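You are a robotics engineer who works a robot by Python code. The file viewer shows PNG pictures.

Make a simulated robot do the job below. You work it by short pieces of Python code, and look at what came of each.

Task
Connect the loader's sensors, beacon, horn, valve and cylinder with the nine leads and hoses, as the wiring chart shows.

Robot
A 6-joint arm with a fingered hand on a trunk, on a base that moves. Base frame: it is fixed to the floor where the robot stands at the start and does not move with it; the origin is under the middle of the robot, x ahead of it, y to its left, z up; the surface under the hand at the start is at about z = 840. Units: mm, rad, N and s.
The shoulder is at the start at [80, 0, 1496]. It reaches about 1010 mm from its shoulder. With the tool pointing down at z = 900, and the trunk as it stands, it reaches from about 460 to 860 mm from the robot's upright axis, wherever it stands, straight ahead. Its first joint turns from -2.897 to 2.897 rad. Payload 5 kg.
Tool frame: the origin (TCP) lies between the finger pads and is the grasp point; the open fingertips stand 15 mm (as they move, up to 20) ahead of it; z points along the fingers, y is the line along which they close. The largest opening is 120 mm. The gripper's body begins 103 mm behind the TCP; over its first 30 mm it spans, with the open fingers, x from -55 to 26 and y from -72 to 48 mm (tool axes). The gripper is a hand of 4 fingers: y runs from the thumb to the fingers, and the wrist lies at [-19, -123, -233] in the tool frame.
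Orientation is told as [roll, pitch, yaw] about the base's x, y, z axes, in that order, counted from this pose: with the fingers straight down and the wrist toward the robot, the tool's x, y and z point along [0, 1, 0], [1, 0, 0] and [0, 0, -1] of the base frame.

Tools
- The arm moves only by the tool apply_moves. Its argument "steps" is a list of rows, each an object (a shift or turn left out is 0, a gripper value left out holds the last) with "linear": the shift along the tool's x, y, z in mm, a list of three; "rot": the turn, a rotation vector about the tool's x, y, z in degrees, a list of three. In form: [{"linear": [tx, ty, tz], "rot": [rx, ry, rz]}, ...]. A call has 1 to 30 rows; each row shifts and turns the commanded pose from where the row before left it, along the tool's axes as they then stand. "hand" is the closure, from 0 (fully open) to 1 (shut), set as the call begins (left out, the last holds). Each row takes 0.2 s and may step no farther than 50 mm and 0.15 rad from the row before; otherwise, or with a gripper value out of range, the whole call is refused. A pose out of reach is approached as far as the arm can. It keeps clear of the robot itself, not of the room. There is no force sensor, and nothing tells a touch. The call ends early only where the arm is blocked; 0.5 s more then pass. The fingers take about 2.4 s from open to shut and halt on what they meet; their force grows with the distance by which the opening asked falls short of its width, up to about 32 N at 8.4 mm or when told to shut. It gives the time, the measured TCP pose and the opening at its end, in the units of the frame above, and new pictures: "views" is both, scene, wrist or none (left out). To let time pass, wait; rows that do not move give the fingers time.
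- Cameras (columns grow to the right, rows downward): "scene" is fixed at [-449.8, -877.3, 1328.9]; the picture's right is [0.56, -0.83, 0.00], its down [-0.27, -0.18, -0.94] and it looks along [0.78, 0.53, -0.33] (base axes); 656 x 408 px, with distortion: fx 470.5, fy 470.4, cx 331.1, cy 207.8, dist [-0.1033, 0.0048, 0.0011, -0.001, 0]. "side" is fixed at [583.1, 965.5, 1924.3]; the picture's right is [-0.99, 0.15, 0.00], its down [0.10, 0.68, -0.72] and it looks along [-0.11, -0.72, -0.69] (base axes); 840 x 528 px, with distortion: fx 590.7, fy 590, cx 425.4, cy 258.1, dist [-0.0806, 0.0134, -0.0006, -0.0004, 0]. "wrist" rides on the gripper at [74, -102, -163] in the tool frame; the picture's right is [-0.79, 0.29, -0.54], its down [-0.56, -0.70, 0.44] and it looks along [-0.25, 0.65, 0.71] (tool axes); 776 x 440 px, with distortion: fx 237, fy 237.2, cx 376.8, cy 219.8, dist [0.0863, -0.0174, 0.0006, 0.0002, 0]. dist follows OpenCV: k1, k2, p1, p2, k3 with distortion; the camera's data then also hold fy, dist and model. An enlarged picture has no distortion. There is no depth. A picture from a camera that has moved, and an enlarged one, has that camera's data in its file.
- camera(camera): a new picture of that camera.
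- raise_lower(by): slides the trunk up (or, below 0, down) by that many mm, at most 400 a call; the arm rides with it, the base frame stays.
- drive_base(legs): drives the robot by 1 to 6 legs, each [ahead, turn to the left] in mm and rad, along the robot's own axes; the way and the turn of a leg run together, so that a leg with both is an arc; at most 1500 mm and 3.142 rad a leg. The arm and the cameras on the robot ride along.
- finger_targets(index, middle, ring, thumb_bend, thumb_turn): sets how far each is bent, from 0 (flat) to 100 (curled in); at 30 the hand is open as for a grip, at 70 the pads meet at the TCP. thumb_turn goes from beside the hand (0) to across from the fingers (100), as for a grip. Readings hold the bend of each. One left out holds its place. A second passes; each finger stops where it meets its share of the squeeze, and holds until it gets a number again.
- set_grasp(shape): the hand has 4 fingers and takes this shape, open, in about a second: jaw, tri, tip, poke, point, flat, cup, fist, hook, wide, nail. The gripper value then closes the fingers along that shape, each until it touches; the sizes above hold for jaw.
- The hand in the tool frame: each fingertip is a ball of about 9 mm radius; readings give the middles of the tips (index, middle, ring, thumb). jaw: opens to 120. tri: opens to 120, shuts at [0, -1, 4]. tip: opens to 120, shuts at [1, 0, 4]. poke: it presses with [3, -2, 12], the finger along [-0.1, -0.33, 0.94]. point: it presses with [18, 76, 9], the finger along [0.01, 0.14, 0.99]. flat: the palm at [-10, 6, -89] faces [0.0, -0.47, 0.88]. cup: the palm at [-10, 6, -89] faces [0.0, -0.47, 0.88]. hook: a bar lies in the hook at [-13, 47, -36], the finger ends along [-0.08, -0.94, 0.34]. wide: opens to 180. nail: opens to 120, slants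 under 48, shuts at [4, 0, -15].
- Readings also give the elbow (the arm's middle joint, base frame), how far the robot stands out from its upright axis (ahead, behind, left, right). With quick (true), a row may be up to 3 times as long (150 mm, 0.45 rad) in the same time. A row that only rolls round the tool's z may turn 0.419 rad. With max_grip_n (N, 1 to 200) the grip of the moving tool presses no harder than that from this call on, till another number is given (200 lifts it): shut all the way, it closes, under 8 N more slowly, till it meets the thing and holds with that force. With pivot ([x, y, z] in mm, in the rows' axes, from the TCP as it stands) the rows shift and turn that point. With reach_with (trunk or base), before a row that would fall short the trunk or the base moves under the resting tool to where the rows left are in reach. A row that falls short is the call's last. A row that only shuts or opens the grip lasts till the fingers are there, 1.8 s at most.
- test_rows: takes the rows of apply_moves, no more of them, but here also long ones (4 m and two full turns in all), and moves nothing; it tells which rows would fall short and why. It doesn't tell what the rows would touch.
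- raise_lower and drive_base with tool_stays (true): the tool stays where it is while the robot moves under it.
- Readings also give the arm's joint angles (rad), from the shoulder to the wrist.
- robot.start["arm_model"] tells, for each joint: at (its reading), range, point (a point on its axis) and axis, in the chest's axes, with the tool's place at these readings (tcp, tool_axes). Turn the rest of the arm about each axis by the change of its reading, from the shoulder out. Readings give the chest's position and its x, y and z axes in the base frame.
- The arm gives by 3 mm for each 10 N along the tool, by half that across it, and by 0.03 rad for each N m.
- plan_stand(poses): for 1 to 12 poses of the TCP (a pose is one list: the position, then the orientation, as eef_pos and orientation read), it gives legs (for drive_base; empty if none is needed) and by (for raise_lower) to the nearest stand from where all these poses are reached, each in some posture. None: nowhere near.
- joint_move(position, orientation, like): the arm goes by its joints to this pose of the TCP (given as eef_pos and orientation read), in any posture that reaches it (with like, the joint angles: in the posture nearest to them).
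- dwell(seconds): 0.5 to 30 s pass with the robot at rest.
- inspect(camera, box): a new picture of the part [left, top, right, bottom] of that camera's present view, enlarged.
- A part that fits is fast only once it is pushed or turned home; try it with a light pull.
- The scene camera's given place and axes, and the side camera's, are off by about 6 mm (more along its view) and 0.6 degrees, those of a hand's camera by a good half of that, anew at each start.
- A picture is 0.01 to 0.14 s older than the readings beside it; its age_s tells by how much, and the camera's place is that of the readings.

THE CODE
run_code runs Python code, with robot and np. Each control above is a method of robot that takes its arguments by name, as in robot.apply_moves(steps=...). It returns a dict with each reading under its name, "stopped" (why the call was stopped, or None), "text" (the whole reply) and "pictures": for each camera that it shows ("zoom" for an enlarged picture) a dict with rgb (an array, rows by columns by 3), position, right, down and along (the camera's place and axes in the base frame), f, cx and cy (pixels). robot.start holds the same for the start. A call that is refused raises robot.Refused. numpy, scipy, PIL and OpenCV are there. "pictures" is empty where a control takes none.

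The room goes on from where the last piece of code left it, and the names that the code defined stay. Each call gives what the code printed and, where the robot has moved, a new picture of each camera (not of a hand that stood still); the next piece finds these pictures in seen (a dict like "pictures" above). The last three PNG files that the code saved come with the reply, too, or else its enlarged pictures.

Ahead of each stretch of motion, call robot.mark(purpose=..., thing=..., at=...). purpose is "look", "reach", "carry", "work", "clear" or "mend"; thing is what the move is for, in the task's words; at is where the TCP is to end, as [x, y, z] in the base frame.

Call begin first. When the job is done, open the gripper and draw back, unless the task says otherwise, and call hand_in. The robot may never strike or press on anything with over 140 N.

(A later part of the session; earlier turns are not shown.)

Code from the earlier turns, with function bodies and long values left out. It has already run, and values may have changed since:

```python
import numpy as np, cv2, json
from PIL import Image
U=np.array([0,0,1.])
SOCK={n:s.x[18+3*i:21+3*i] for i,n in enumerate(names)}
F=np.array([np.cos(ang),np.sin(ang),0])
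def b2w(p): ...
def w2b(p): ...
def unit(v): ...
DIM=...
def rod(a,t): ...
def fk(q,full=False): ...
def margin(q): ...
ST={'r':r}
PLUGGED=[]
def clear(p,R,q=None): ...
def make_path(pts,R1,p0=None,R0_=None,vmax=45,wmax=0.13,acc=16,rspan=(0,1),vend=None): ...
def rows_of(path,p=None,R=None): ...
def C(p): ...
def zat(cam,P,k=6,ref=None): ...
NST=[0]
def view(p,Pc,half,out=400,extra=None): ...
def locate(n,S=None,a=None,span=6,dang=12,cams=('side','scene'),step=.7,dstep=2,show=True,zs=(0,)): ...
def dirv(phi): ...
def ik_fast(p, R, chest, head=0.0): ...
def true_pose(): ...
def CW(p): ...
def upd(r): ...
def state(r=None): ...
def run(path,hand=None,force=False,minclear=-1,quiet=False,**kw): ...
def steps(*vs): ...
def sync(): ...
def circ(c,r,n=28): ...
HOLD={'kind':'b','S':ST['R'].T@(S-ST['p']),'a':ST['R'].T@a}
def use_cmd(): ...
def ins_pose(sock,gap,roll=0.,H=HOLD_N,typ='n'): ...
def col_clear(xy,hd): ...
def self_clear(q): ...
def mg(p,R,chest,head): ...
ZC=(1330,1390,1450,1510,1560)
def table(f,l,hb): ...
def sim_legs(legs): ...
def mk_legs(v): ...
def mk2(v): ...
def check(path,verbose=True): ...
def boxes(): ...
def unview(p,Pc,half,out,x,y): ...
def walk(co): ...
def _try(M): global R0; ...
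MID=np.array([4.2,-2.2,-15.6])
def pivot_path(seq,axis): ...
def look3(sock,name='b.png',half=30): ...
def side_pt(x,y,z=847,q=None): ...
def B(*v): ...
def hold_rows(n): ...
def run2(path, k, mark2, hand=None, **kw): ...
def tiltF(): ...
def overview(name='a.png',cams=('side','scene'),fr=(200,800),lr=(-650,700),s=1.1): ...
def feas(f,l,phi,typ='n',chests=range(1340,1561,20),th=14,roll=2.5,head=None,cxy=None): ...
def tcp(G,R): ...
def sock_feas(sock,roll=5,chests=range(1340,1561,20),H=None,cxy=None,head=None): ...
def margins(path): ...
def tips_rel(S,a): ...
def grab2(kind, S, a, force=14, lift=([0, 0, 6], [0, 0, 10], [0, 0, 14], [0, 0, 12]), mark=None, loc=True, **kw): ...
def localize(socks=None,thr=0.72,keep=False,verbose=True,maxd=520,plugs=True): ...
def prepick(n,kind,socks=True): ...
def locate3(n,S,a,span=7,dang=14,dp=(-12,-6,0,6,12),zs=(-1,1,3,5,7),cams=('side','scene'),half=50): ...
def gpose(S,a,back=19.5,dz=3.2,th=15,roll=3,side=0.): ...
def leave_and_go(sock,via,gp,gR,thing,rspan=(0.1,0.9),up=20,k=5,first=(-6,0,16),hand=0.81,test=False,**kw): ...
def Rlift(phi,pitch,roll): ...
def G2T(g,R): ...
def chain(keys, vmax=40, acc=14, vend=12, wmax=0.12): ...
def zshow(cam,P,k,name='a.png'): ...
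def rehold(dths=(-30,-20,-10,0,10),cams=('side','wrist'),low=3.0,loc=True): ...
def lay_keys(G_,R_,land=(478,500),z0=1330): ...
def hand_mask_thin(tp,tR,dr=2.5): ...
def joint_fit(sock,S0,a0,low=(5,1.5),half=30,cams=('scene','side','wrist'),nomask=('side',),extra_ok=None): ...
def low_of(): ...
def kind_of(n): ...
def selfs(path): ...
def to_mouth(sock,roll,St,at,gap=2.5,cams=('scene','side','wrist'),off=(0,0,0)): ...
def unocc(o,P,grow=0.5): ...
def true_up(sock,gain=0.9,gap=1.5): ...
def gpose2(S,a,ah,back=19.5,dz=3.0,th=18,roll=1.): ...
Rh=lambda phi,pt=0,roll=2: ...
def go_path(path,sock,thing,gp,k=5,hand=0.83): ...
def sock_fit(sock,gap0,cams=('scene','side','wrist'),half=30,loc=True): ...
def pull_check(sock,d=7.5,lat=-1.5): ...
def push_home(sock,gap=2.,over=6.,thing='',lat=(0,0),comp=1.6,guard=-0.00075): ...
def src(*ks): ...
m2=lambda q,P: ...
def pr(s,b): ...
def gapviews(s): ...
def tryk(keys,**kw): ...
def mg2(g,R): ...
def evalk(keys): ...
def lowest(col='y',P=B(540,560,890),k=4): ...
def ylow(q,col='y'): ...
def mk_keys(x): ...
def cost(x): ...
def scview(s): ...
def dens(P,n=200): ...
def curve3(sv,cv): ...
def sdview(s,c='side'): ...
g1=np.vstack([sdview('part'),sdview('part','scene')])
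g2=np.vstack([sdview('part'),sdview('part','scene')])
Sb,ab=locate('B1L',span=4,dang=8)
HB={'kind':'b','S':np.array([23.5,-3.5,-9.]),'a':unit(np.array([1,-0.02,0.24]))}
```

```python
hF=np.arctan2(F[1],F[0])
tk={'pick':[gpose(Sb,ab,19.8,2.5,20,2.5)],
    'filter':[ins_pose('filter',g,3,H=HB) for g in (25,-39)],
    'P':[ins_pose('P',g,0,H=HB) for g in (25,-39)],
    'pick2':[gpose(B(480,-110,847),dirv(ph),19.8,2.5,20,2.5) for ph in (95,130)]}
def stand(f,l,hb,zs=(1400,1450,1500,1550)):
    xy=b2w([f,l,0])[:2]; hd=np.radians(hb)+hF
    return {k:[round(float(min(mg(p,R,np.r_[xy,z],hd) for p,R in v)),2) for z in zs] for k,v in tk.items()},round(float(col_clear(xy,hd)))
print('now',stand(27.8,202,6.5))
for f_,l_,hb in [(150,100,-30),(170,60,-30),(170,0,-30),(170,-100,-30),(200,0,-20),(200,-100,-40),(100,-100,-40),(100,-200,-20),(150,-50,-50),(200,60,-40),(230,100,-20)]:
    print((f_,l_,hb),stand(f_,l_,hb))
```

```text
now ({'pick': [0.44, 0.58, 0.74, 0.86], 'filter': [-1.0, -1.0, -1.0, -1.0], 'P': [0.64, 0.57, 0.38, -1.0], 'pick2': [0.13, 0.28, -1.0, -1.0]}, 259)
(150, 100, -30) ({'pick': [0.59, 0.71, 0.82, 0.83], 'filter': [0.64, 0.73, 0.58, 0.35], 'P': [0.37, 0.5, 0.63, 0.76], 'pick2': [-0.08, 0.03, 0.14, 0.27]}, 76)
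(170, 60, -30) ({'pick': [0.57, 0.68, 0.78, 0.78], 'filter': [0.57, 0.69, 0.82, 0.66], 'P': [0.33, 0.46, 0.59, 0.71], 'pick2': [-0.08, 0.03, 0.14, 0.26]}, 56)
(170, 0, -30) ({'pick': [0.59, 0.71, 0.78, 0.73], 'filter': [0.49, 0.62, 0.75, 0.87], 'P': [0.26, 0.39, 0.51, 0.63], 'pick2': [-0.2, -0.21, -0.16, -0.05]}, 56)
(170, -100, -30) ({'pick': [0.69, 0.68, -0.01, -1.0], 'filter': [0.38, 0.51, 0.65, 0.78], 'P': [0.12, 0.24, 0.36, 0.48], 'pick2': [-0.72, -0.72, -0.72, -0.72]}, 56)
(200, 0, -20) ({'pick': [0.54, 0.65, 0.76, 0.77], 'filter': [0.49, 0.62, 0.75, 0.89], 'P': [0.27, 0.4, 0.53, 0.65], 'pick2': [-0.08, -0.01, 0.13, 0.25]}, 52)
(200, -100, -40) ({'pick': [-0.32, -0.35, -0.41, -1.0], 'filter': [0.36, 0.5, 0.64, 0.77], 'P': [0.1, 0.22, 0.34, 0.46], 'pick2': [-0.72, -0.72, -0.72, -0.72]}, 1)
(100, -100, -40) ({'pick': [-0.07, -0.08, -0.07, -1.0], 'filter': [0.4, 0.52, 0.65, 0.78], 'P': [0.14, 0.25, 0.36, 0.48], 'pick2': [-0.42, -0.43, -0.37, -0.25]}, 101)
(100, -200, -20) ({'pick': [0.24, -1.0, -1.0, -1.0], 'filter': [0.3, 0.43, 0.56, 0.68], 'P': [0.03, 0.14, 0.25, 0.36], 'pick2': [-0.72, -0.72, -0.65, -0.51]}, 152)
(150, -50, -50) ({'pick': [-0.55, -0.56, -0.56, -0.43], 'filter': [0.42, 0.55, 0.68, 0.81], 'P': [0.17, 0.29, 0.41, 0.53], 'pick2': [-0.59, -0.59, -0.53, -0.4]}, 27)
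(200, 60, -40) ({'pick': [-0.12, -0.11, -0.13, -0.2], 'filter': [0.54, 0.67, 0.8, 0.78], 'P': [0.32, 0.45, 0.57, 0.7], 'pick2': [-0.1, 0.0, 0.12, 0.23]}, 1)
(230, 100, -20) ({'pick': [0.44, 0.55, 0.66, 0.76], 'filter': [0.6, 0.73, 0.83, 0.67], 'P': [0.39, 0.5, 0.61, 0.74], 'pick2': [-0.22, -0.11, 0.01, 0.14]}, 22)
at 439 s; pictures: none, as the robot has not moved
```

```python
tk={'filter':[ins_pose('filter',g,3,H=HB) for g in (25,-39)],
    'P':[ins_pose('P',g,0,H=HB) for g in (25,-39)]}
for ph in (80,100,120): tk['p%d'%ph]=[gpose(B(f_,l_,847),dirv(ph),19.8,2.5,20,2.5) for f_,l_ in ((470,-110),(500,-150))]
for hb in (-30,-45,-60,-75):
    for d in (130,180,230):
        f_,l_=27.8+d*np.cos(np.radians(hb)),202+d*np.sin(np.radians(hb))
        print(hb,d,(round(f_),round(l_)),stand(f_,l_,hb,zs=(1450,1500,1550)))
```

```text
-30 130 (140, 137) ({'filter': [0.51, 0.29, -1.0], 'P': [0.55, 0.67, 0.8], 'p80': [0.44, 0.55, 0.66], 'p100': [0.25, 0.35, 0.47], 'p120': [0.08, 0.2, 0.32]}, 86)
-30 180 (184, 112) ({'filter': [0.76, 0.66, 0.46], 'P': [0.52, 0.65, 0.78], 'p80': [0.38, 0.48, 0.59], 'p100': [0.18, 0.29, 0.4], 'p120': [0.02, 0.14, 0.26]}, 43)
-30 230 (227, 87) ({'filter': [0.7, 0.83, 0.75], 'P': [0.47, 0.59, 0.72], 'p80': [0.29, 0.39, 0.5], 'p100': [0.11, 0.22, 0.33], 'p120': [-0.03, 0.08, 0.2]}, -1)
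-45 130 (120, 110) ({'filter': [0.57, 0.38, -1.0], 'P': [0.5, 0.63, 0.75], 'p80': [0.56, 0.66, 0.77], 'p100': [0.34, 0.44, 0.55], 'p120': [0.16, 0.27, 0.39]}, 69)
-45 180 (155, 75) ({'filter': [0.71, 0.73, 0.55], 'P': [0.46, 0.58, 0.71], 'p80': [-0.15, -0.1, 0.75], 'p100': [0.32, 0.42, 0.53], 'p120': [0.13, 0.24, 0.36]}, 34)
-45 230 (190, 39) ({'filter': [0.64, 0.77, 0.82], 'P': [0.42, 0.54, 0.66], 'p80': [-0.55, -0.48, -0.36], 'p100': [-0.05, 0.4, 0.5], 'p120': [0.12, 0.23, 0.34]}, -1)
-60 130 (93, 89) ({'filter': [0.49, 0.27, -1.0], 'P': [0.48, 0.6, 0.72], 'p80': [0.67, 0.78, 0.89], 'p100': [0.44, 0.55, 0.66], 'p120': [0.25, 0.36, 0.48]}, 62)
-60 180 (118, 46) ({'filter': [0.69, 0.65, 0.45], 'P': [0.42, 0.54, 0.66], 'p80': [-0.21, -0.16, -0.04], 'p100': [0.46, 0.56, 0.67], 'p120': [0.26, 0.37, 0.48]}, 37)
-60 230 (143, 3) ({'filter': [0.61, 0.74, 0.74], 'P': [0.35, 0.47, 0.59], 'p80': [-0.65, -0.58, -0.45], 'p100': [-0.08, -0.04, 0.69], 'p120': [0.28, 0.38, 0.49]}, 12)
-75 130 (61, 76) ({'filter': [0.21, -1.0, -1.0], 'P': [0.49, 0.6, 0.65], 'p80': [0.72, 0.87, 0.99], 'p100': [0.54, 0.65, 0.76], 'p120': [0.34, 0.45, 0.57]}, 66)
-75 180 (74, 28) ({'filter': [0.57, 0.38, -1.0], 'P': [0.42, 0.53, 0.65], 'p80': [0.64, 0.79, 0.93], 'p100': [0.57, 0.68, 0.8], 'p120': [0.38, 0.48, 0.6]}, 53)
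-75 230 (87, -20) ({'filter': [0.63, 0.64, 0.44], 'P': [0.35, 0.46, 0.58], 'p80': [0.57, 0.73, 0.85], 'p100': [0.63, 0.74, 0.85], 'p120': [0.41, 0.52, 0.63]}, 40)
at 439 s; pictures: none, as the robot has not moved
```

```python
S_,a_=Sb,ab
gp,gR=gpose(S_,a_,20.2,2.2,20,2.5)
G0=w2b(ST['p']+ST['R']@MID); Gp=w2b(gp+gR@MID); print(G0,Gp)
keys=[((G0+[-8,0,17]),ST['R']),((G0+[-22,10,68]),Rh(4,0,5)),((575,430,990),Rh(38,0,3)),((415,520,945),Rh(84,2,2.5)),(Gp+[0,0,50],gR),(Gp+[0,0,20],gR)]
path=hold_rows(2)+chain(keys,vmax=45,acc=16,vend=10,wmax=0.13)
okk,w=check(path); print(margins(path)); print(selfs(path))
# lift afterwards
for g,R in [((395,510,1090),Rlift(62,25,10)),((410,510,1090),Rlift(62,25,15)),((420,500,1080),Rlift(60,25,20))]: print(g,mg2(g,R))
```

```text
[702.78538619 294.00417782 900.96974495] [366.27418619 517.2087171  849.39275006]
21 rows; ik True margin 0.29 maxdq 0.12 self 13 clear [(2.5, 'plug_part', 'mDIP'), (10.1, 'hub', 'iPIP'), (11.1, 'sens', 'itip'), (19.8, 'table', 'ttip')] qend [-0.87 -0.33  1.89 -0.44 -0.92  1.19]
[(4, 0.43), (4, 0.43), (4, 0.4), (4, 0.33), (4, 0.29), (4, 0.29), (4, 0.31), (4, 0.32), (4, 0.34), (4, 0.37), (4, 0.41), (4, 0.46), (4, 0.52), (2, 0.58), (2, 0.56), (2, 0.54), (2, 0.53), (2, 0.55), (2, 0.61), (2, 0.66), (2, 0.68)]
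[183, 183, 180, 176, 172, 159, 147, 136, 126, 117, 108, 98, 90, 80, 65, 49, 31, 16, 13, 14, 14]
(395, 510, 1090) (0.24, 41)
(410, 510, 1090) (0.29, 41)
(420, 500, 1080) (0.35, 39)
at 439 s; pictures: none, as the robot has not moved
```

```python
for th in (12,16,20,24):
    for ro in (0.5,2.5,4.5):
        p,R=gpose(S_,a_,20.2,2.2,th,ro); q=ik_fast(p,R,ST['chest'],ST['head']); print(th,ro,int(self_clear(q)),round(margin(q).min(),2),end=' | ')
    print()
rows=rows_of(path+[(gp,gR)])
print(robot.test_rows(steps=rows)['text'])
```

```text
12 0.5 34 0.74 | 12 2.5 33 0.75 | 12 4.5 32 0.75 | 
16 0.5 25 0.73 | 16 2.5 24 0.74 | 16 4.5 24 0.75 | 
20 0.5 17 0.74 | 20 2.5 16 0.74 | 20 4.5 16 0.75 | 
24 0.5 8 0.74 | 24 2.5 8 0.75 | 24 4.5 8 0.76 | 
every row is in reach
fingertips at the last pose, as now bent (base frame): [[542.0, 350.0, 851.0], [517.0, 320.0, 896.0], [508.0, 298.0, 897.0], [518.0, 356.0, 852.0]]
at 439 s; pictures: scene, wrist, side
```

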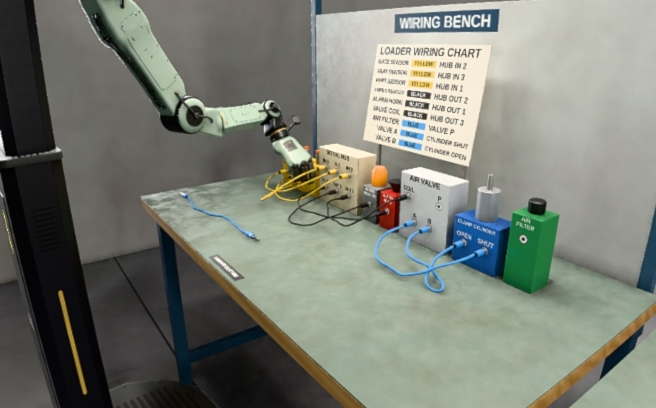

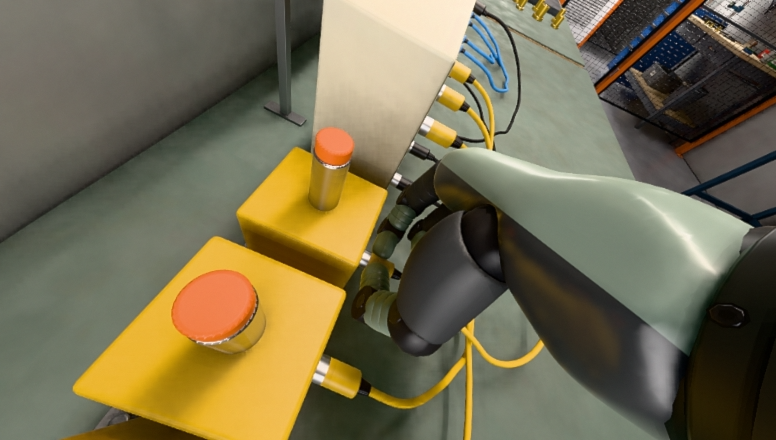

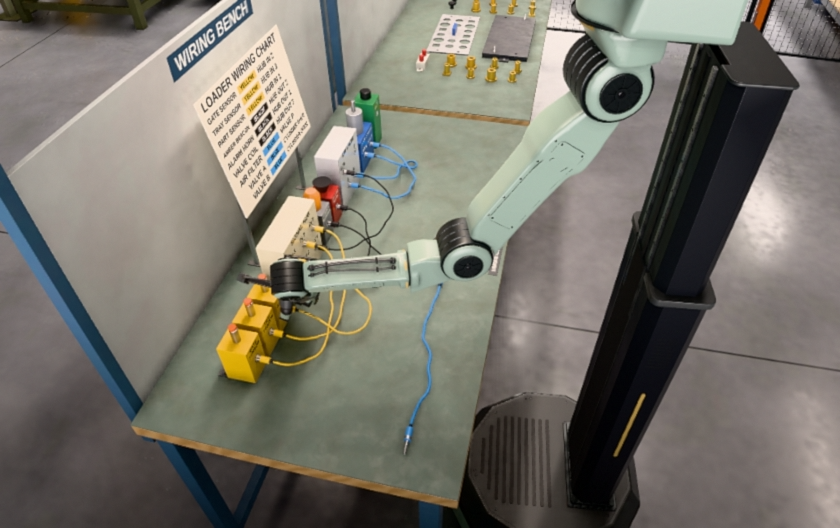

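```python
gp,gR=gpose(S_,a_,20.5,2.2,17,2.5); Gp=w2b(gp+gR@MID)
keys=[((G0+[-8,0,17]),ST['R']),((G0+[-22,10,68]),Rh(4,0,5)),((575,430,990),Rh(38,0,3)),((415,522,945),Rh(84,0,2.5)),(Gp+[0,0,50],gR),(Gp+[0,0,20],gR)]
path=hold_rows(2)+chain(keys,vmax=45,acc=16,vend=10,wmax=0.13)
okk,w=check(path); assert okk
go_path(path,'part','last blue hose, left plug',gp,hand=0.835)
S_,a_=locate('B1L',span=3,dang=6,show=False)
prepick('B1L','b')
```

```text
21 rows; ik True margin 0.29 maxdq 0.12 self 20 clear [(2.5, 'plug_part', 'mDIP'), (10.1, 'hub', 'iPIP'), (11.1, 'sens', 'itip'), (19.9, 'table', 'ttip')] qend [-0.89 -0.31  1.89 -0.47 -0.98  1.18]
t 441.7 cmd b [685.5 297.3 944.6] read-cmd [1.6 0.5 1.6] [-0.12  0.14 -0.41] open 21.0 tips [3.1, 20.0, -14.7] [2.8, -19.9, -15.9] chest 1500.6 tilt [0.0002, 0.0001] stopped None
t 445.3 cmd b [369.2 517.6 853.3] read-cmd [1.5 0.8 1. ] [ 0.17  0.33 -0.22] open 24.9 tips [4.4, 20.7, -15.0] [3.5, -23.6, -17.2] chest 1501.2 tilt [0.0, 0.0] stopped None
B1L score 6.36 S [365.7 537.2 847. ] dir 93.3 pitch -0.0 rms 0.63 [85, 66]
loc dev b [0. 0. 0.] [0. 0. 0.] {} plugs {} missed []
plug seen off by [-0.31  1.38  0.59] rms 0.77 [61]
true-cmd [ 1.62  0.06 -0.28]
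tips rel plug (back,left,up): [[20.0, -24.0, 22.5], [21.5, 20.3, 22.6]]
at 445 s; pictures: scene, wrist, side, a.png
```

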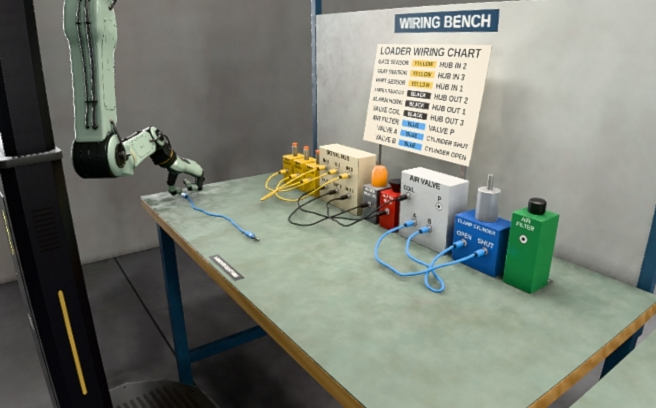

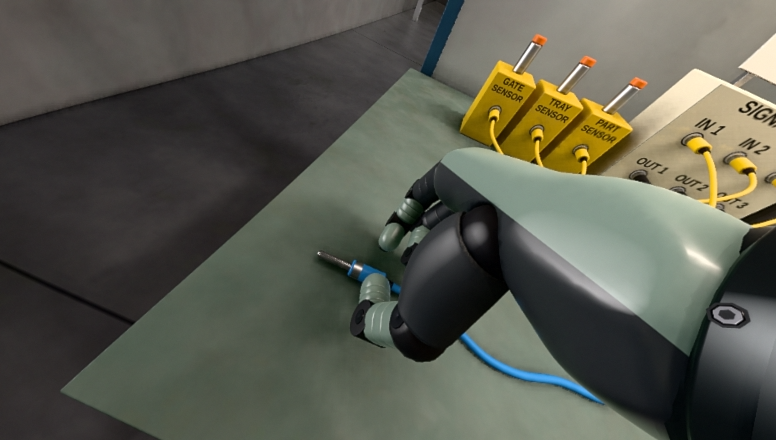

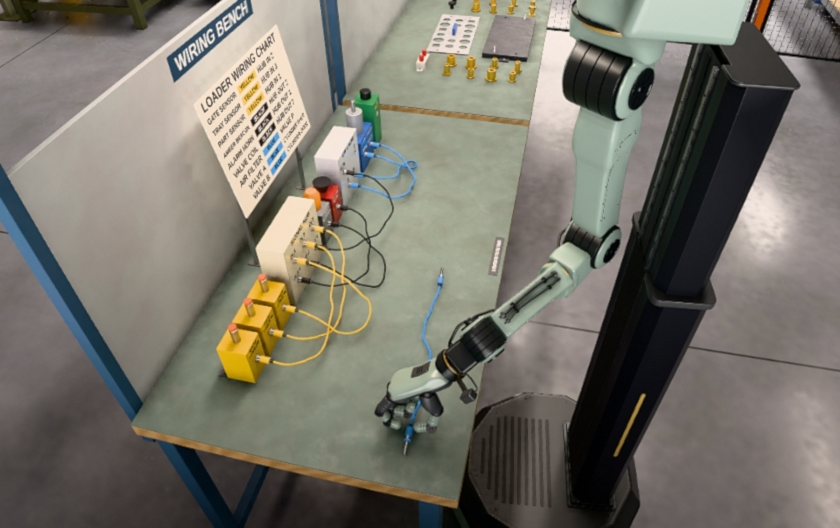

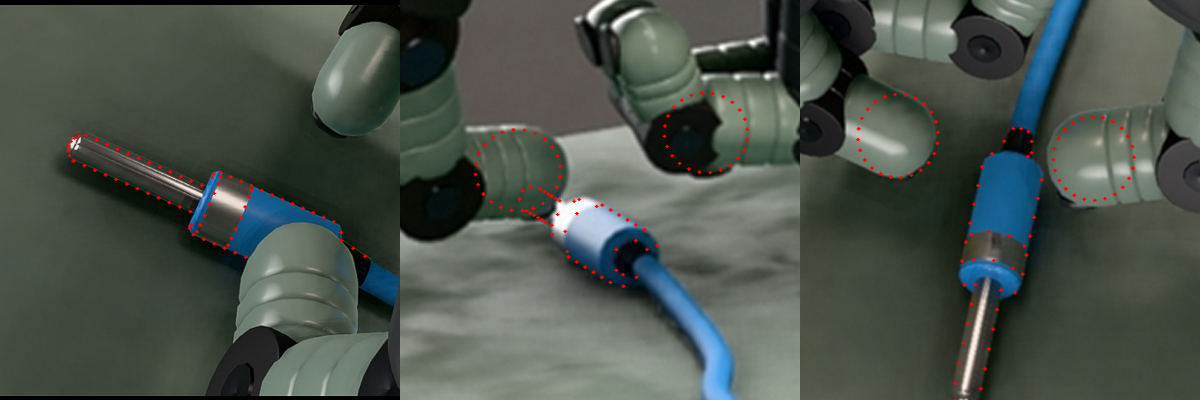

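```python
gp,gR=gpose(S_,a_,20.0,2.0,17,2.5)
sync()
run(make_path([gp+U*8,gp],gR,acc=10,vend=6),minclear=-3,quiet=True)
ok=grab2('b',S_,a_,14,lift=([0,0,6],[1,-1,10],[3,-2,14],[4,-3,12]),mark=dict(purpose='carry',thing='last blue hose, plug to AIR FILTER',at=ins_pose('filter',20,3,H=HB)[0].tolist()),zprior=(2.6,1.2))
print(low_of())
```

```text
true-cmd [ 1.62  0.06 -0.28] [ 0.21  0.35 -0.15]
t 446.2 cmd b [369.1 518.1 833. ] read-cmd [-1.2  2.8  1.1] [-0.15 -0.14 -0.14] open 25.0 tips [4.4, 20.7, -15.0] [3.5, -23.6, -17.2] chest 1501.2 tilt [0.0, 0.0] stopped None
t 448.2 cmd b [369.1 518.1 833. ] read-cmd [-1.3  2.8  0.8] [-0.15 -0.14 -0.14] open 6.2 tips [6.0, 9.4, -14.8] [3.3, -14.8, -16.9] chest 1501.1 tilt [0.0, 0.0] stopped None
t 449.4 cmd b [377.1 512.1 875. ] read-cmd [-0.1  1.8  2.3] [-0.26 -0.21 -0.03] open 6.2 tips [6.0, 9.4, -14.8] [1.9, -14.4, -17.1] chest 1501.1 tilt [0.0, 0.0] stopped None
loc dev b [0. 0. 0.] [0. 0. 0.] {} plugs {} missed []
in hand: back 19.4 low 3.25 y -1.94 theta 15.8 yaw -6.4 rms 0.73 ['scene', 'side', 'wrist'] [24, 34, 63] sd [0.05 0.04 0.08] [0.15 0.2 ]
(3.25, 19.4)
at 449 s; pictures: scene, wrist, side, a.png
```

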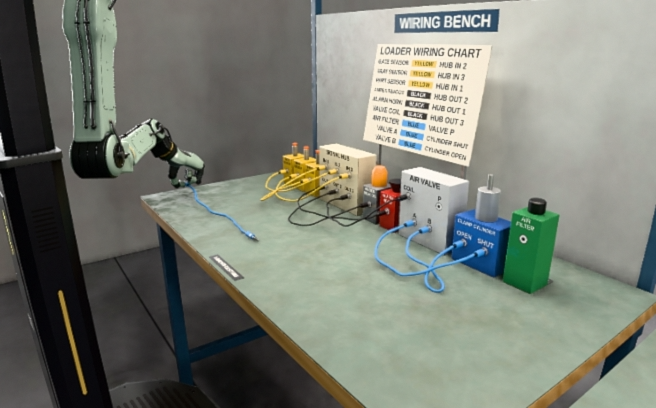

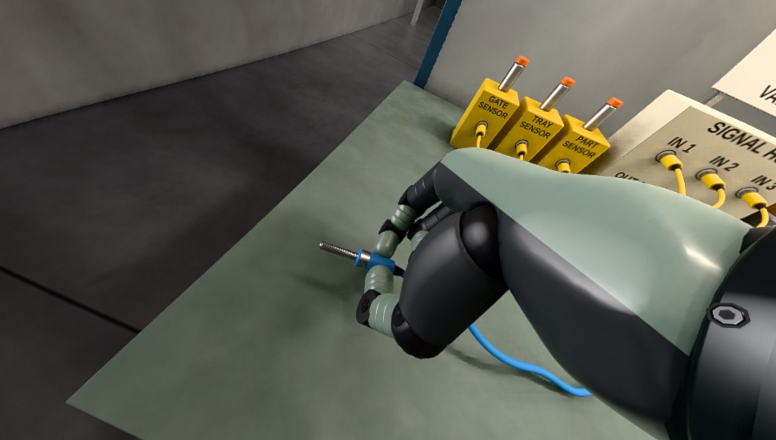

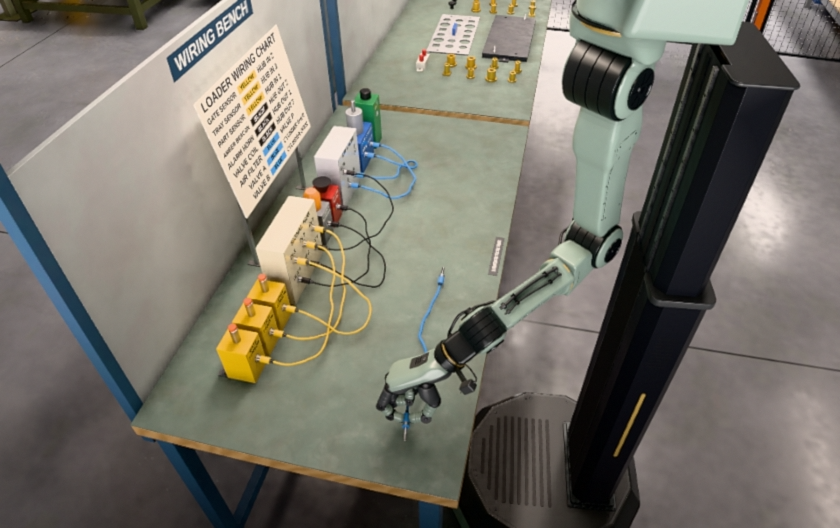

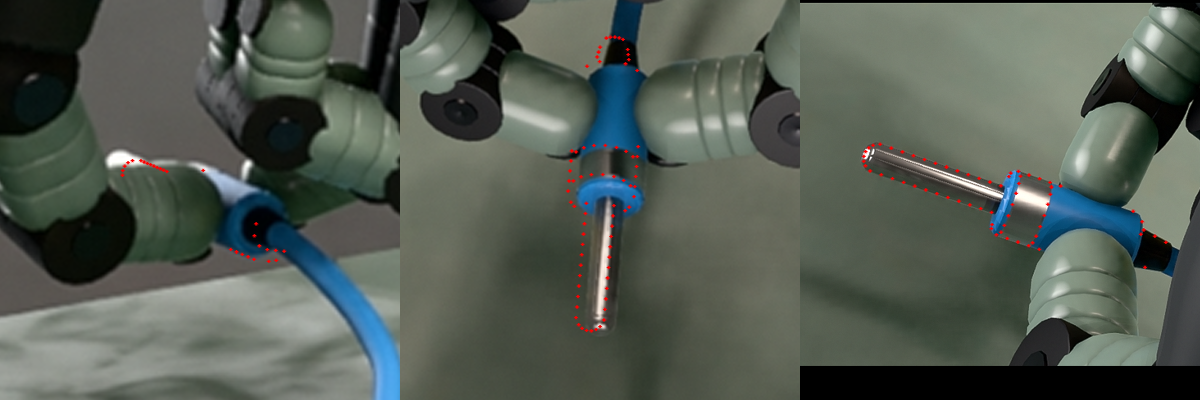

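```python
for g in [(400,490,1100),(395,500,1100),(390,510,1110),(410,490,1120)]:
    print(g,[ (ph,pt,ro,mg2(g,Rlift(ph,pt,ro))) for ph,pt,ro in ((60,20,15),(55,20,22),(50,25,20),(60,10,10))])
legs=[[15,-0.9],[135,-0.12]]
tr=sim_legs(legs); print(w2b([*tr[-1][:2],0]).round(0),np.degrees(tr[-1][2]-hF),min(col_clear(t[:2],t[2]) for t in tr))
b_=w2b([*tr[-1][:2],0]); print(stand(b_[0],b_[1],np.degrees(tr[-1][2]-hF),zs=(1450,1500)))
```

```text
(400, 490, 1100) [(60, 20, 15, (0.23, 45)), (55, 20, 22, (0.32, 56)), (50, 25, 20, (0.34, 57)), (60, 10, 10, (0.22, 66))]
(395, 500, 1100) [(60, 20, 15, (0.25, 51)), (55, 20, 22, (0.34, 60)), (50, 25, 20, (0.36, 61)), (60, 10, 10, (0.24, 70))]
(390, 510, 1110) [(60, 20, 15, (0.24, 57)), (55, 20, 22, (0.34, 65)), (50, 25, 20, (0.34, 66)), (60, 10, 10, (0.21, 77))]
(410, 490, 1120) [(60, 20, 15, (0.19, 49)), (55, 20, 22, (0.28, 58)), (50, 25, 20, (0.3, 59)), (60, 10, 10, (0.19, 74))]
[129.  98.   0.] -51.90880995427826 44.2426582748451
({'filter': [0.66, 0.5], 'P': [0.48, 0.6], 'p80': [0.58, 0.69], 'p100': [0.36, 0.46], 'p120': [0.17, 0.28]}, 44)
at 449 s; pictures: none, as the robot has not moved
```

```python
path=chain([((388,506,990),Rlift(80,8,8)),((395,500,1100),Rlift(58,20,20))],vmax=40,acc=14,vend=10,wmax=0.12)
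okk,w=check(path); print(selfs(path)); assert okk
run(path,max_grip_n=17,quiet=True)
r=upd(robot.drive_base(legs=legs)); ST['p'],ST['R']=ST['pr'].copy(),ST['Rr'].copy(); state(); print(r['text'][:400])
print(w2b([*r['robot x, y, heading'][:2],0]).round(0),np.degrees(ST['head']-hF),w2b(ST['p']+ST['R']@MID))
overview('a.png')
```

```text
10 rows; ik True margin 0.30 maxdq 0.12 self 17 clear [(50.3, 'table', 'ttip'), (256.4, 'plug_gate', 'iPIP'), (279.6, 'plug_tray', 'rMCP'), (290.6, 'sens', 'iDIP')] qend [-1.19 -0.23  2.27 -1.09 -1.57  1.69]
[16, 16, 18, 22, 29, 38, 45, 50, 54, 55]
t 451.9 cmd b [ 404.1  500.8 1086.5] read-cmd [-1.1  2.6  3.1] [-0.2  -0.14 -0.06] open 5.2 tips [4.8, 10.2, -14.9] [3.0, -15.1, -17.5] chest 1501.1 tilt [0.0001, 0.0001] stopped None
t 456.1 cmd b [ 582.8  -65.4 1090.5] read-cmd [0. 0. 0.] [0. 0. 0.] open 5.1 tips [4.8, 10.2, -14.9] [3.0, -15.1, -17.5] chest 1499.4 tilt [-0.0005, 0.0021] stopped None
t: 456.1
eef_pos: [519.7, -271.7, 1090.5]
orientation: [0.613, -0.352, -1.946]
opening: 5.1
shape: nail
bend: [75.0, 100.0, 100.0, 48.0, 100.0]
fingertips: [[4.8, 10.2, -14.9], [-11.8, -1.7, -68.7], [-32.4, -4.4, -78.2], [3.0, -15.1, -17.5]]
joint angles: [-1.206, -0.223, 0.0, 2.271, -1.101, -1.58, 1.679]
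elbow: [127.1, -28.5, 1094.6]
trunk travel left (down, up): [-780.0, 60.0]
robot x, y, headin
[128.  95.   0.] -51.90880995427825 [ 577.28090069  -58.04389467 1103.9869786 ]
at 456 s; pictures: scene, wrist, side, a.png
```

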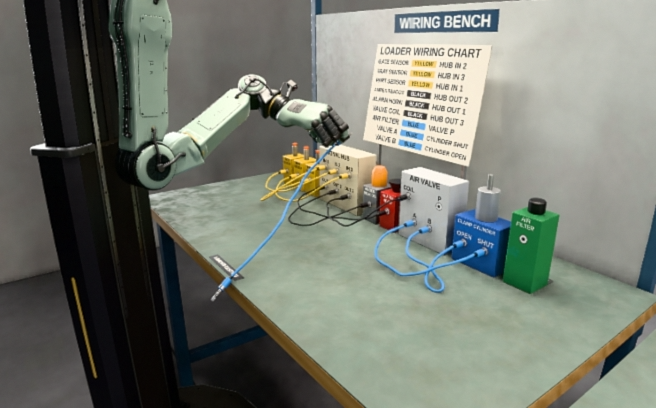

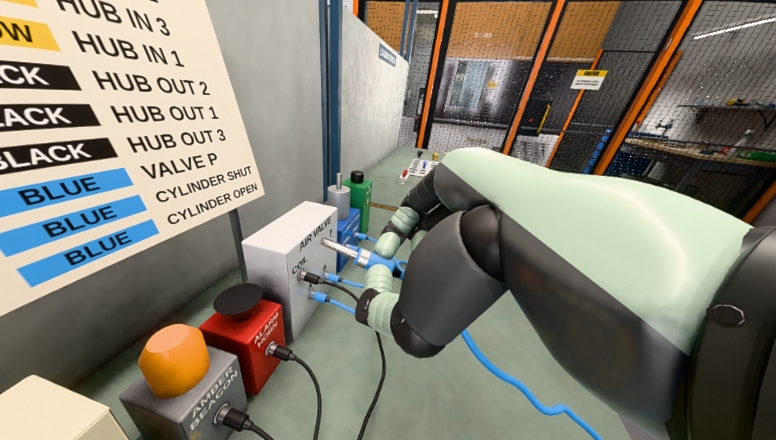

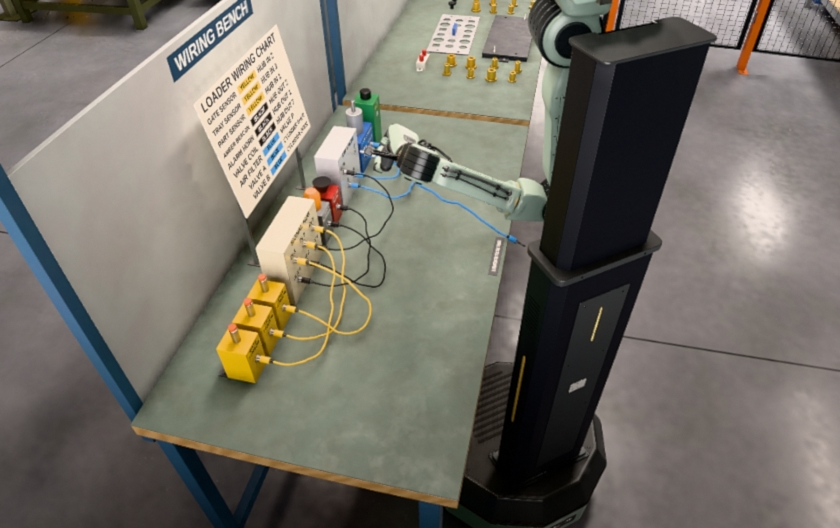

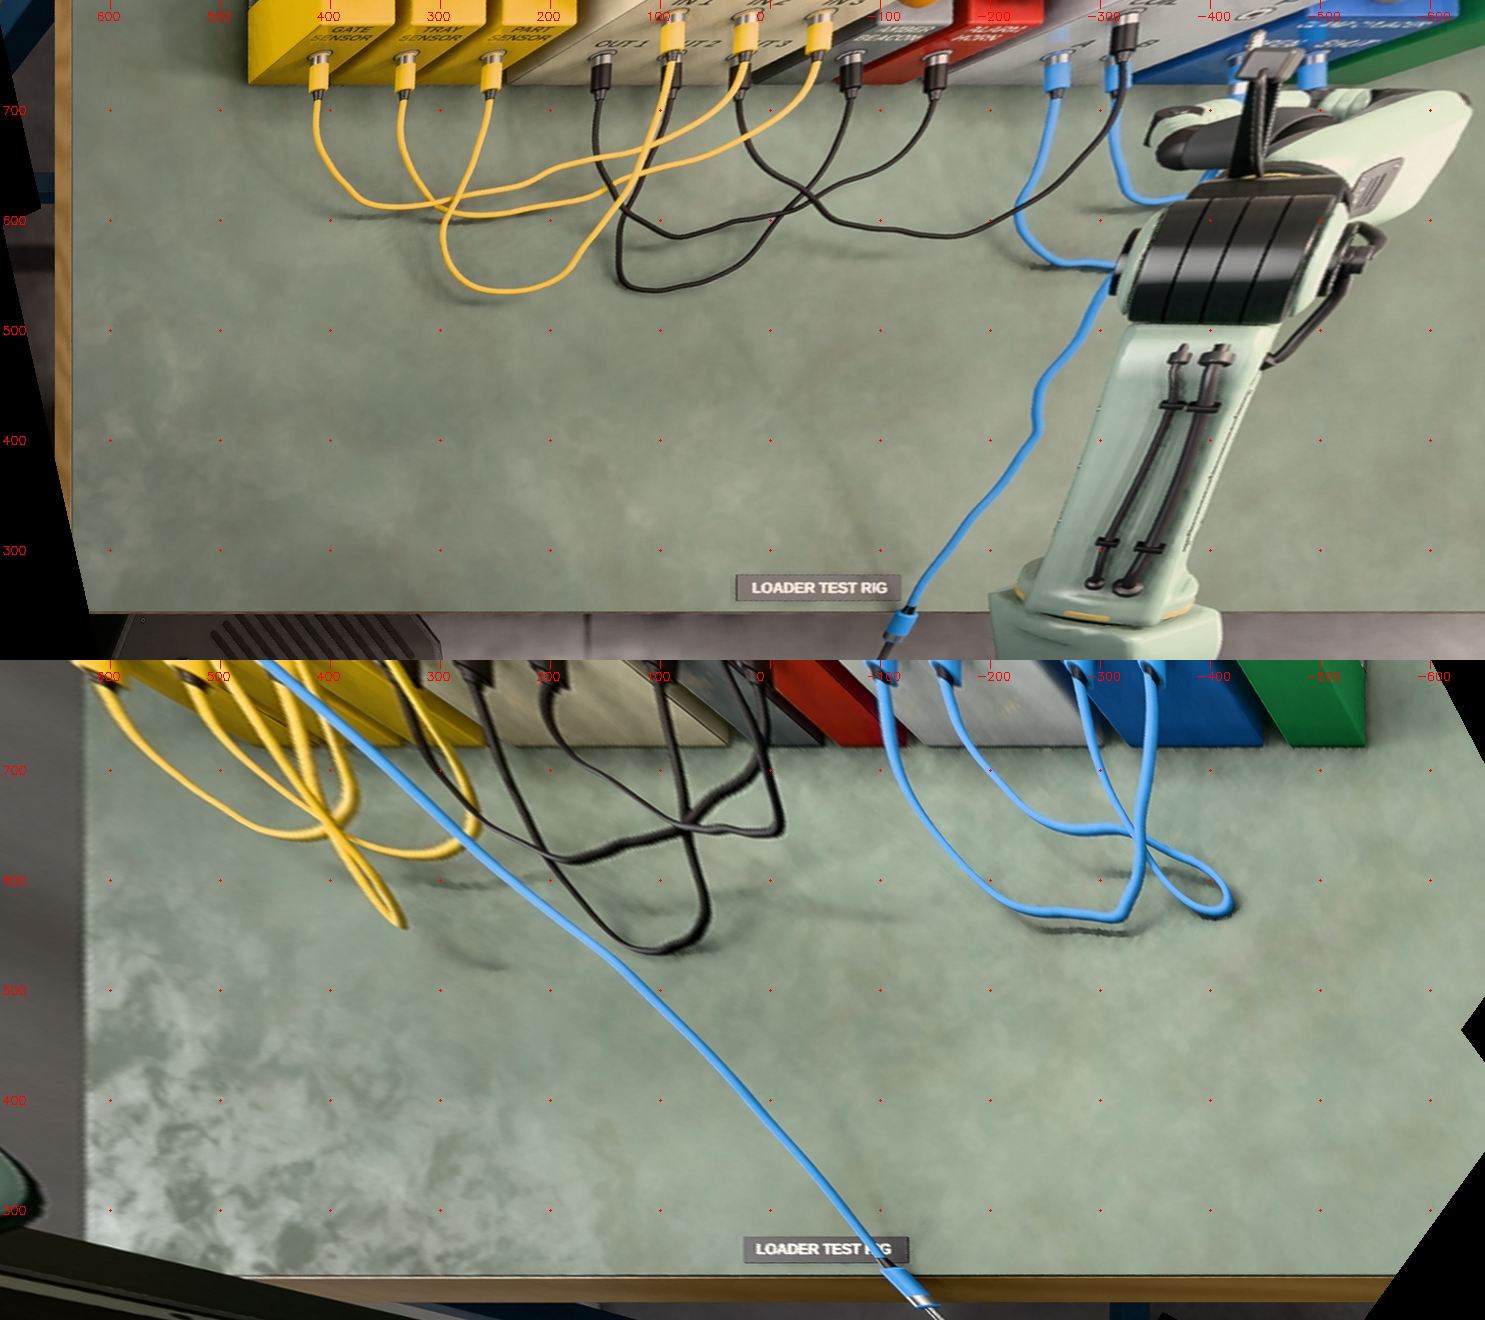

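```python
def pk2(f_,l_,ph,xy,hd,z,th=15):
    return mg(*gpose(B(f_,l_,847),dirv(ph),20,2.2,th,2.5),np.r_[xy,z],hd)
xy0=np.array(ST['chest'][:2]); hd0=ST['head']; hv=np.array([np.cos(hd0),np.sin(hd0)])
for back in (0,120,250):
    print('back',back,w2b([*(xy0-hv*back),0]).round(0))
    for f_,l_,ph in [(480,-130,100),(430,-170,115),(380,-200,128),(340,-240,140),(300,-300,152),(270,-400,168)]:
        print('  ',(f_,l_,ph),[round(float(pk2(f_,l_,ph,xy0-hv*back,hd0,z)),2) for z in (1400,1450,1500,1560)])
print(JLIM if 'JLIM' in globals() else ''); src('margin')
print([ (j['range']) for j in robot.start['arm_model']['joints']] if isinstance(robot.start['arm_model'],dict) and 'joints' in robot.start['arm_model'] else robot.start['arm_model'])
```

```text
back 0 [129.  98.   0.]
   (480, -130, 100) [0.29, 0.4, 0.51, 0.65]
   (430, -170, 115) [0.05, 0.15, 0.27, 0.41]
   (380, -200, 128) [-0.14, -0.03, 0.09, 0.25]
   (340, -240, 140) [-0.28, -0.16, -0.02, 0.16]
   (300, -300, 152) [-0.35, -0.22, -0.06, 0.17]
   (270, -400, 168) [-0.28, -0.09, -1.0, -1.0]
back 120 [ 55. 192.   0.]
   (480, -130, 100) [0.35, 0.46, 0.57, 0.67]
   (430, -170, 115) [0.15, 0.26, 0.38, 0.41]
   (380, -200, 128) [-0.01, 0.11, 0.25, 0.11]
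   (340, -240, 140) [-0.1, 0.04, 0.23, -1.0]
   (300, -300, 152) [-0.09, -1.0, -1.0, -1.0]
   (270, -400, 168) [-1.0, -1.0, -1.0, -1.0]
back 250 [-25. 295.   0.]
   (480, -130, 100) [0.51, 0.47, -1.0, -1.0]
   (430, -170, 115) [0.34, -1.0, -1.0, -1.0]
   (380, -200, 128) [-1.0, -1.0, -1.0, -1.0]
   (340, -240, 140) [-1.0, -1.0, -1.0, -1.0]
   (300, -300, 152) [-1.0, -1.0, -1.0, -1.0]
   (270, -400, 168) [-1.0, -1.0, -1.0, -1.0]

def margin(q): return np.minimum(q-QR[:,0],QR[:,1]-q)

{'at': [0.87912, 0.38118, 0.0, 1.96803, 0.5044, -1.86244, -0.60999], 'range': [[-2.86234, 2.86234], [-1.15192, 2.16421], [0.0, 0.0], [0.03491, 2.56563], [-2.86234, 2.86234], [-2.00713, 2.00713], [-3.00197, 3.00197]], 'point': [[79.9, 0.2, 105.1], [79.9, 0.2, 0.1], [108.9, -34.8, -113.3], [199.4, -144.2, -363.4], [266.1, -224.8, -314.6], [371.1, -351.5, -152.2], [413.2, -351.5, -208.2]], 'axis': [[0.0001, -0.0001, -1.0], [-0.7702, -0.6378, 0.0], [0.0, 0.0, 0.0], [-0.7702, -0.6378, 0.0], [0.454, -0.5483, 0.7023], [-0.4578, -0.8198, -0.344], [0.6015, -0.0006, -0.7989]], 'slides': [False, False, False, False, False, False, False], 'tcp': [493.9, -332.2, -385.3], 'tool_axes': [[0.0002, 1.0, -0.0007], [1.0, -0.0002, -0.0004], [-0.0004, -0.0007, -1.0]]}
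at 456 s; pictures: none, as the robot has not moved
```

```python
ims=[]
for c in ('scene','side'):
    q=C(zat(c,B(240,-118,845),k=6)); ims.append(view(q,B(240,-118,845),70,500))
q=C(zat('scene',B(400,-90,960),k=2.5)); ims.append(view(q,B(400,-90,960),260,500))
Image.fromarray(np.hstack(ims)).save('a.png')
Z_,ob=localize(thr=0.7); tp,tR=true_pose(); print(w2b(tp-ST['p']))
```

```text
loc dev b [0. 0. 0.] [0. 0. 0.] {} plugs {} missed ['P']
[ 1.04311882 -2.90079622 -1.70010436]
at 456 s; pictures: a.png
```

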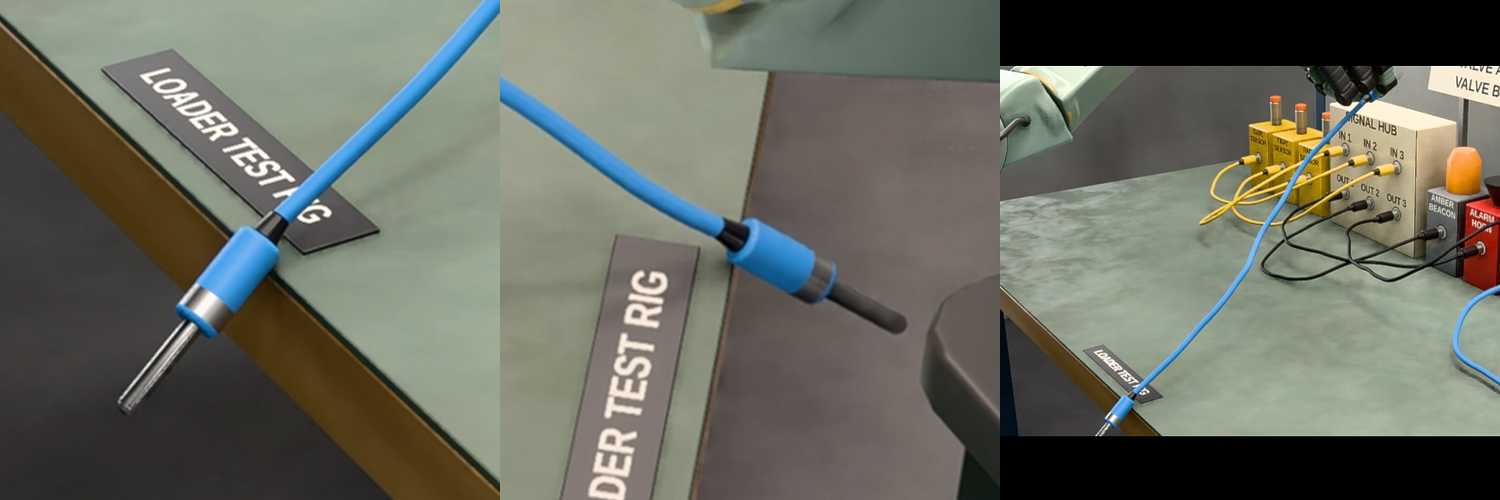

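```python
print(np.degrees(w2b(ST['R']@HOLD['a'])))
path=chain([((572,-55,1168),Rlift(0,27,20))],vmax=25,acc=10,vend=10,wmax=0.1)
okk,w=check(path); print(margins(path))
run(path,max_grip_n=18,quiet=True)
ims=[]
for c in ('scene','side'):
    q=C(zat(c,B(280,-110,855),k=5)); ims.append(view(q,B(280,-110,855),100,500))
q=C(zat('scene',B(420,-90,1000),k=2)); ims.append(view(q,B(420,-90,1000),260,500))
Image.fromarray(np.hstack(ims)).save('a.png')
```

```text
[53.80857708 12.20583555 15.44218123]
5 rows; ik True margin 0.13 maxdq 0.05 self 56 clear [(166.9, 'hub', 'tIP'), (178.4, 'valve', 'itip'), (178.6, 'dome', 'tIP'), (208.2, 'table', 'elbow')] qend [-1.21 -0.23  2.43 -1.11 -1.56  1.62]
[(2, 0.27), (2, 0.24), (2, 0.18), (2, 0.15), (2, 0.13)]
t 457.9 cmd b [ 579.3  -62.  1155.2] read-cmd [ 2.3 -1.2 -0.1] [-0.17  0.06 -0.32] open 3.3 tips [11.6, 9.0, -13.9] [2.8, -14.6, -16.6] chest 1500.8 tilt [0.0, -0.0001] stopped None
at 458 s; pictures: scene, wrist, side, a.png
```

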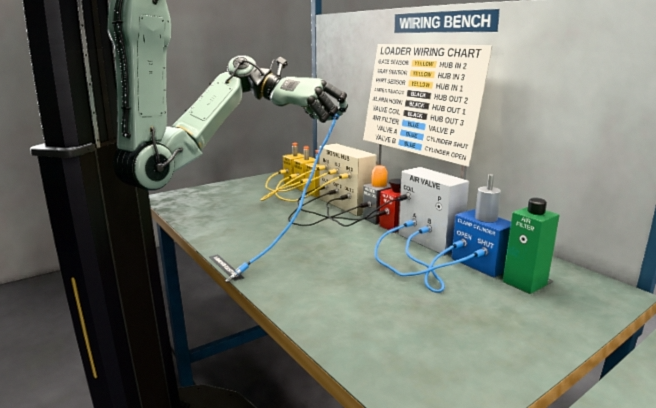

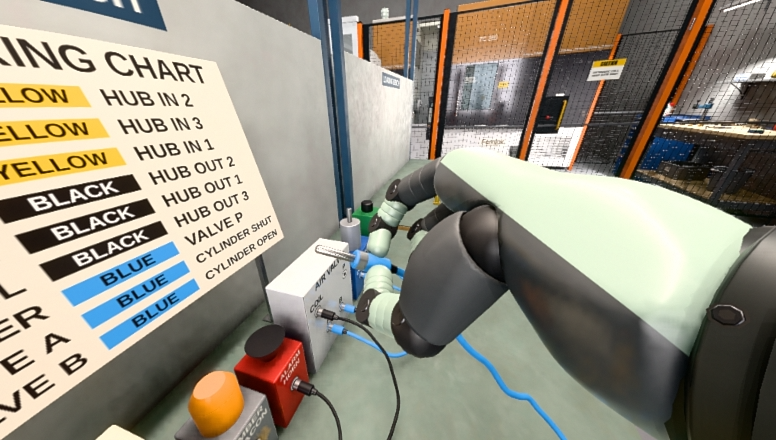

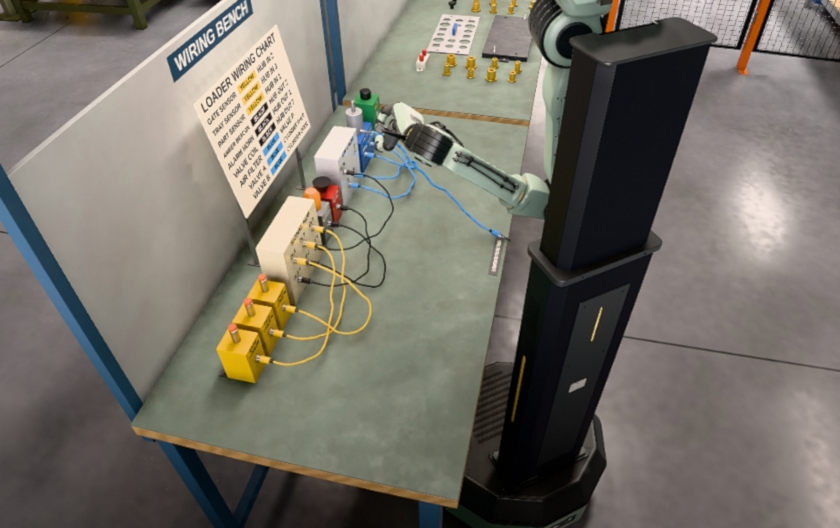

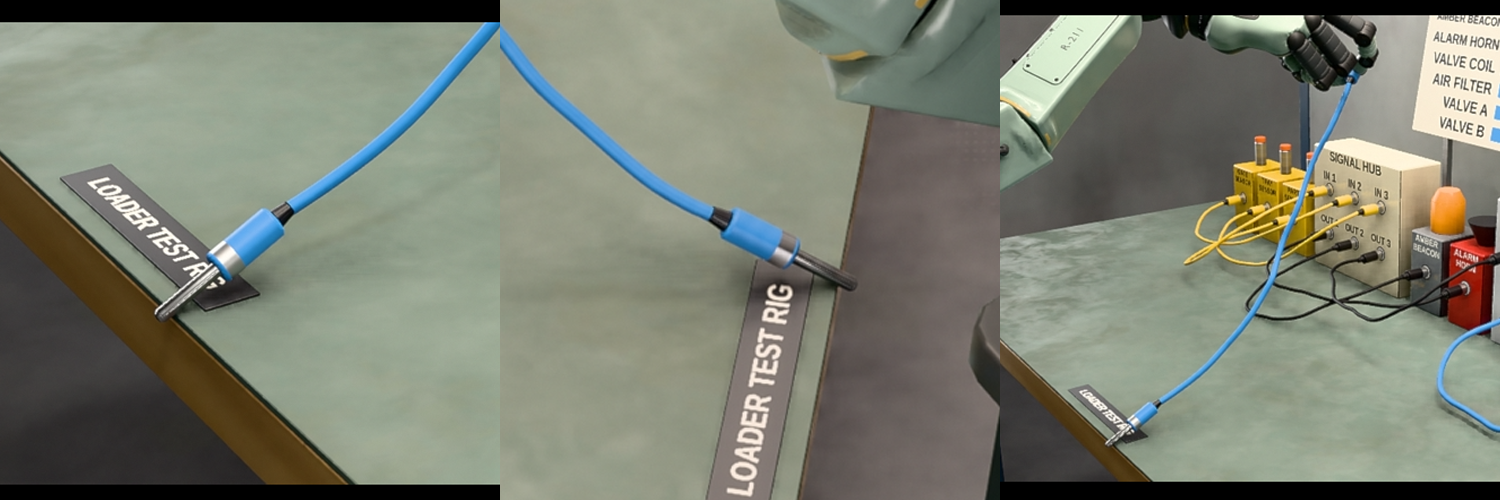

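```python
use_cmd()
tp,tR=true_pose(); Pc=tp+tR@(MID+np.array([8,0,0]))
ims=[]
for c in ('scene','side','wrist'):
    q=C(zat(c,Pc,k=6 if c!='wrist' else 4))
    if c=='wrist': q=CW(q)
    ims.append(view(q,Pc,48,520))
Image.fromarray(np.hstack(ims)).save('b.png')
St_,at_=rehold((-15,-10,0,10),low=4,cams=('wrist',),loc=False); print(St_,at_)
print(ST['r']['fingertips'],ST['r']['bend'])
```

```text
coarse 3.78 -3.0
in hand: back 22.3 low 3.05 y -2.81 theta 2.9 yaw -17.3 rms 0.57 ['wrist'] [72] sd [0.04 0.33 0.23] [0.33 0.18]
[ 25.11143393  -9.42935018 -11.48382093] [ 0.95364475 -0.29698262  0.04861083]
[[11.6, 9.0, -13.9], [-11.8, -1.7, -68.7], [-32.4, -4.4, -78.2], [2.8, -14.6, -16.6]] [75.0, 100.0, 100.0, 48.0, 100.0]
at 458 s; pictures: b.png, a.png
```

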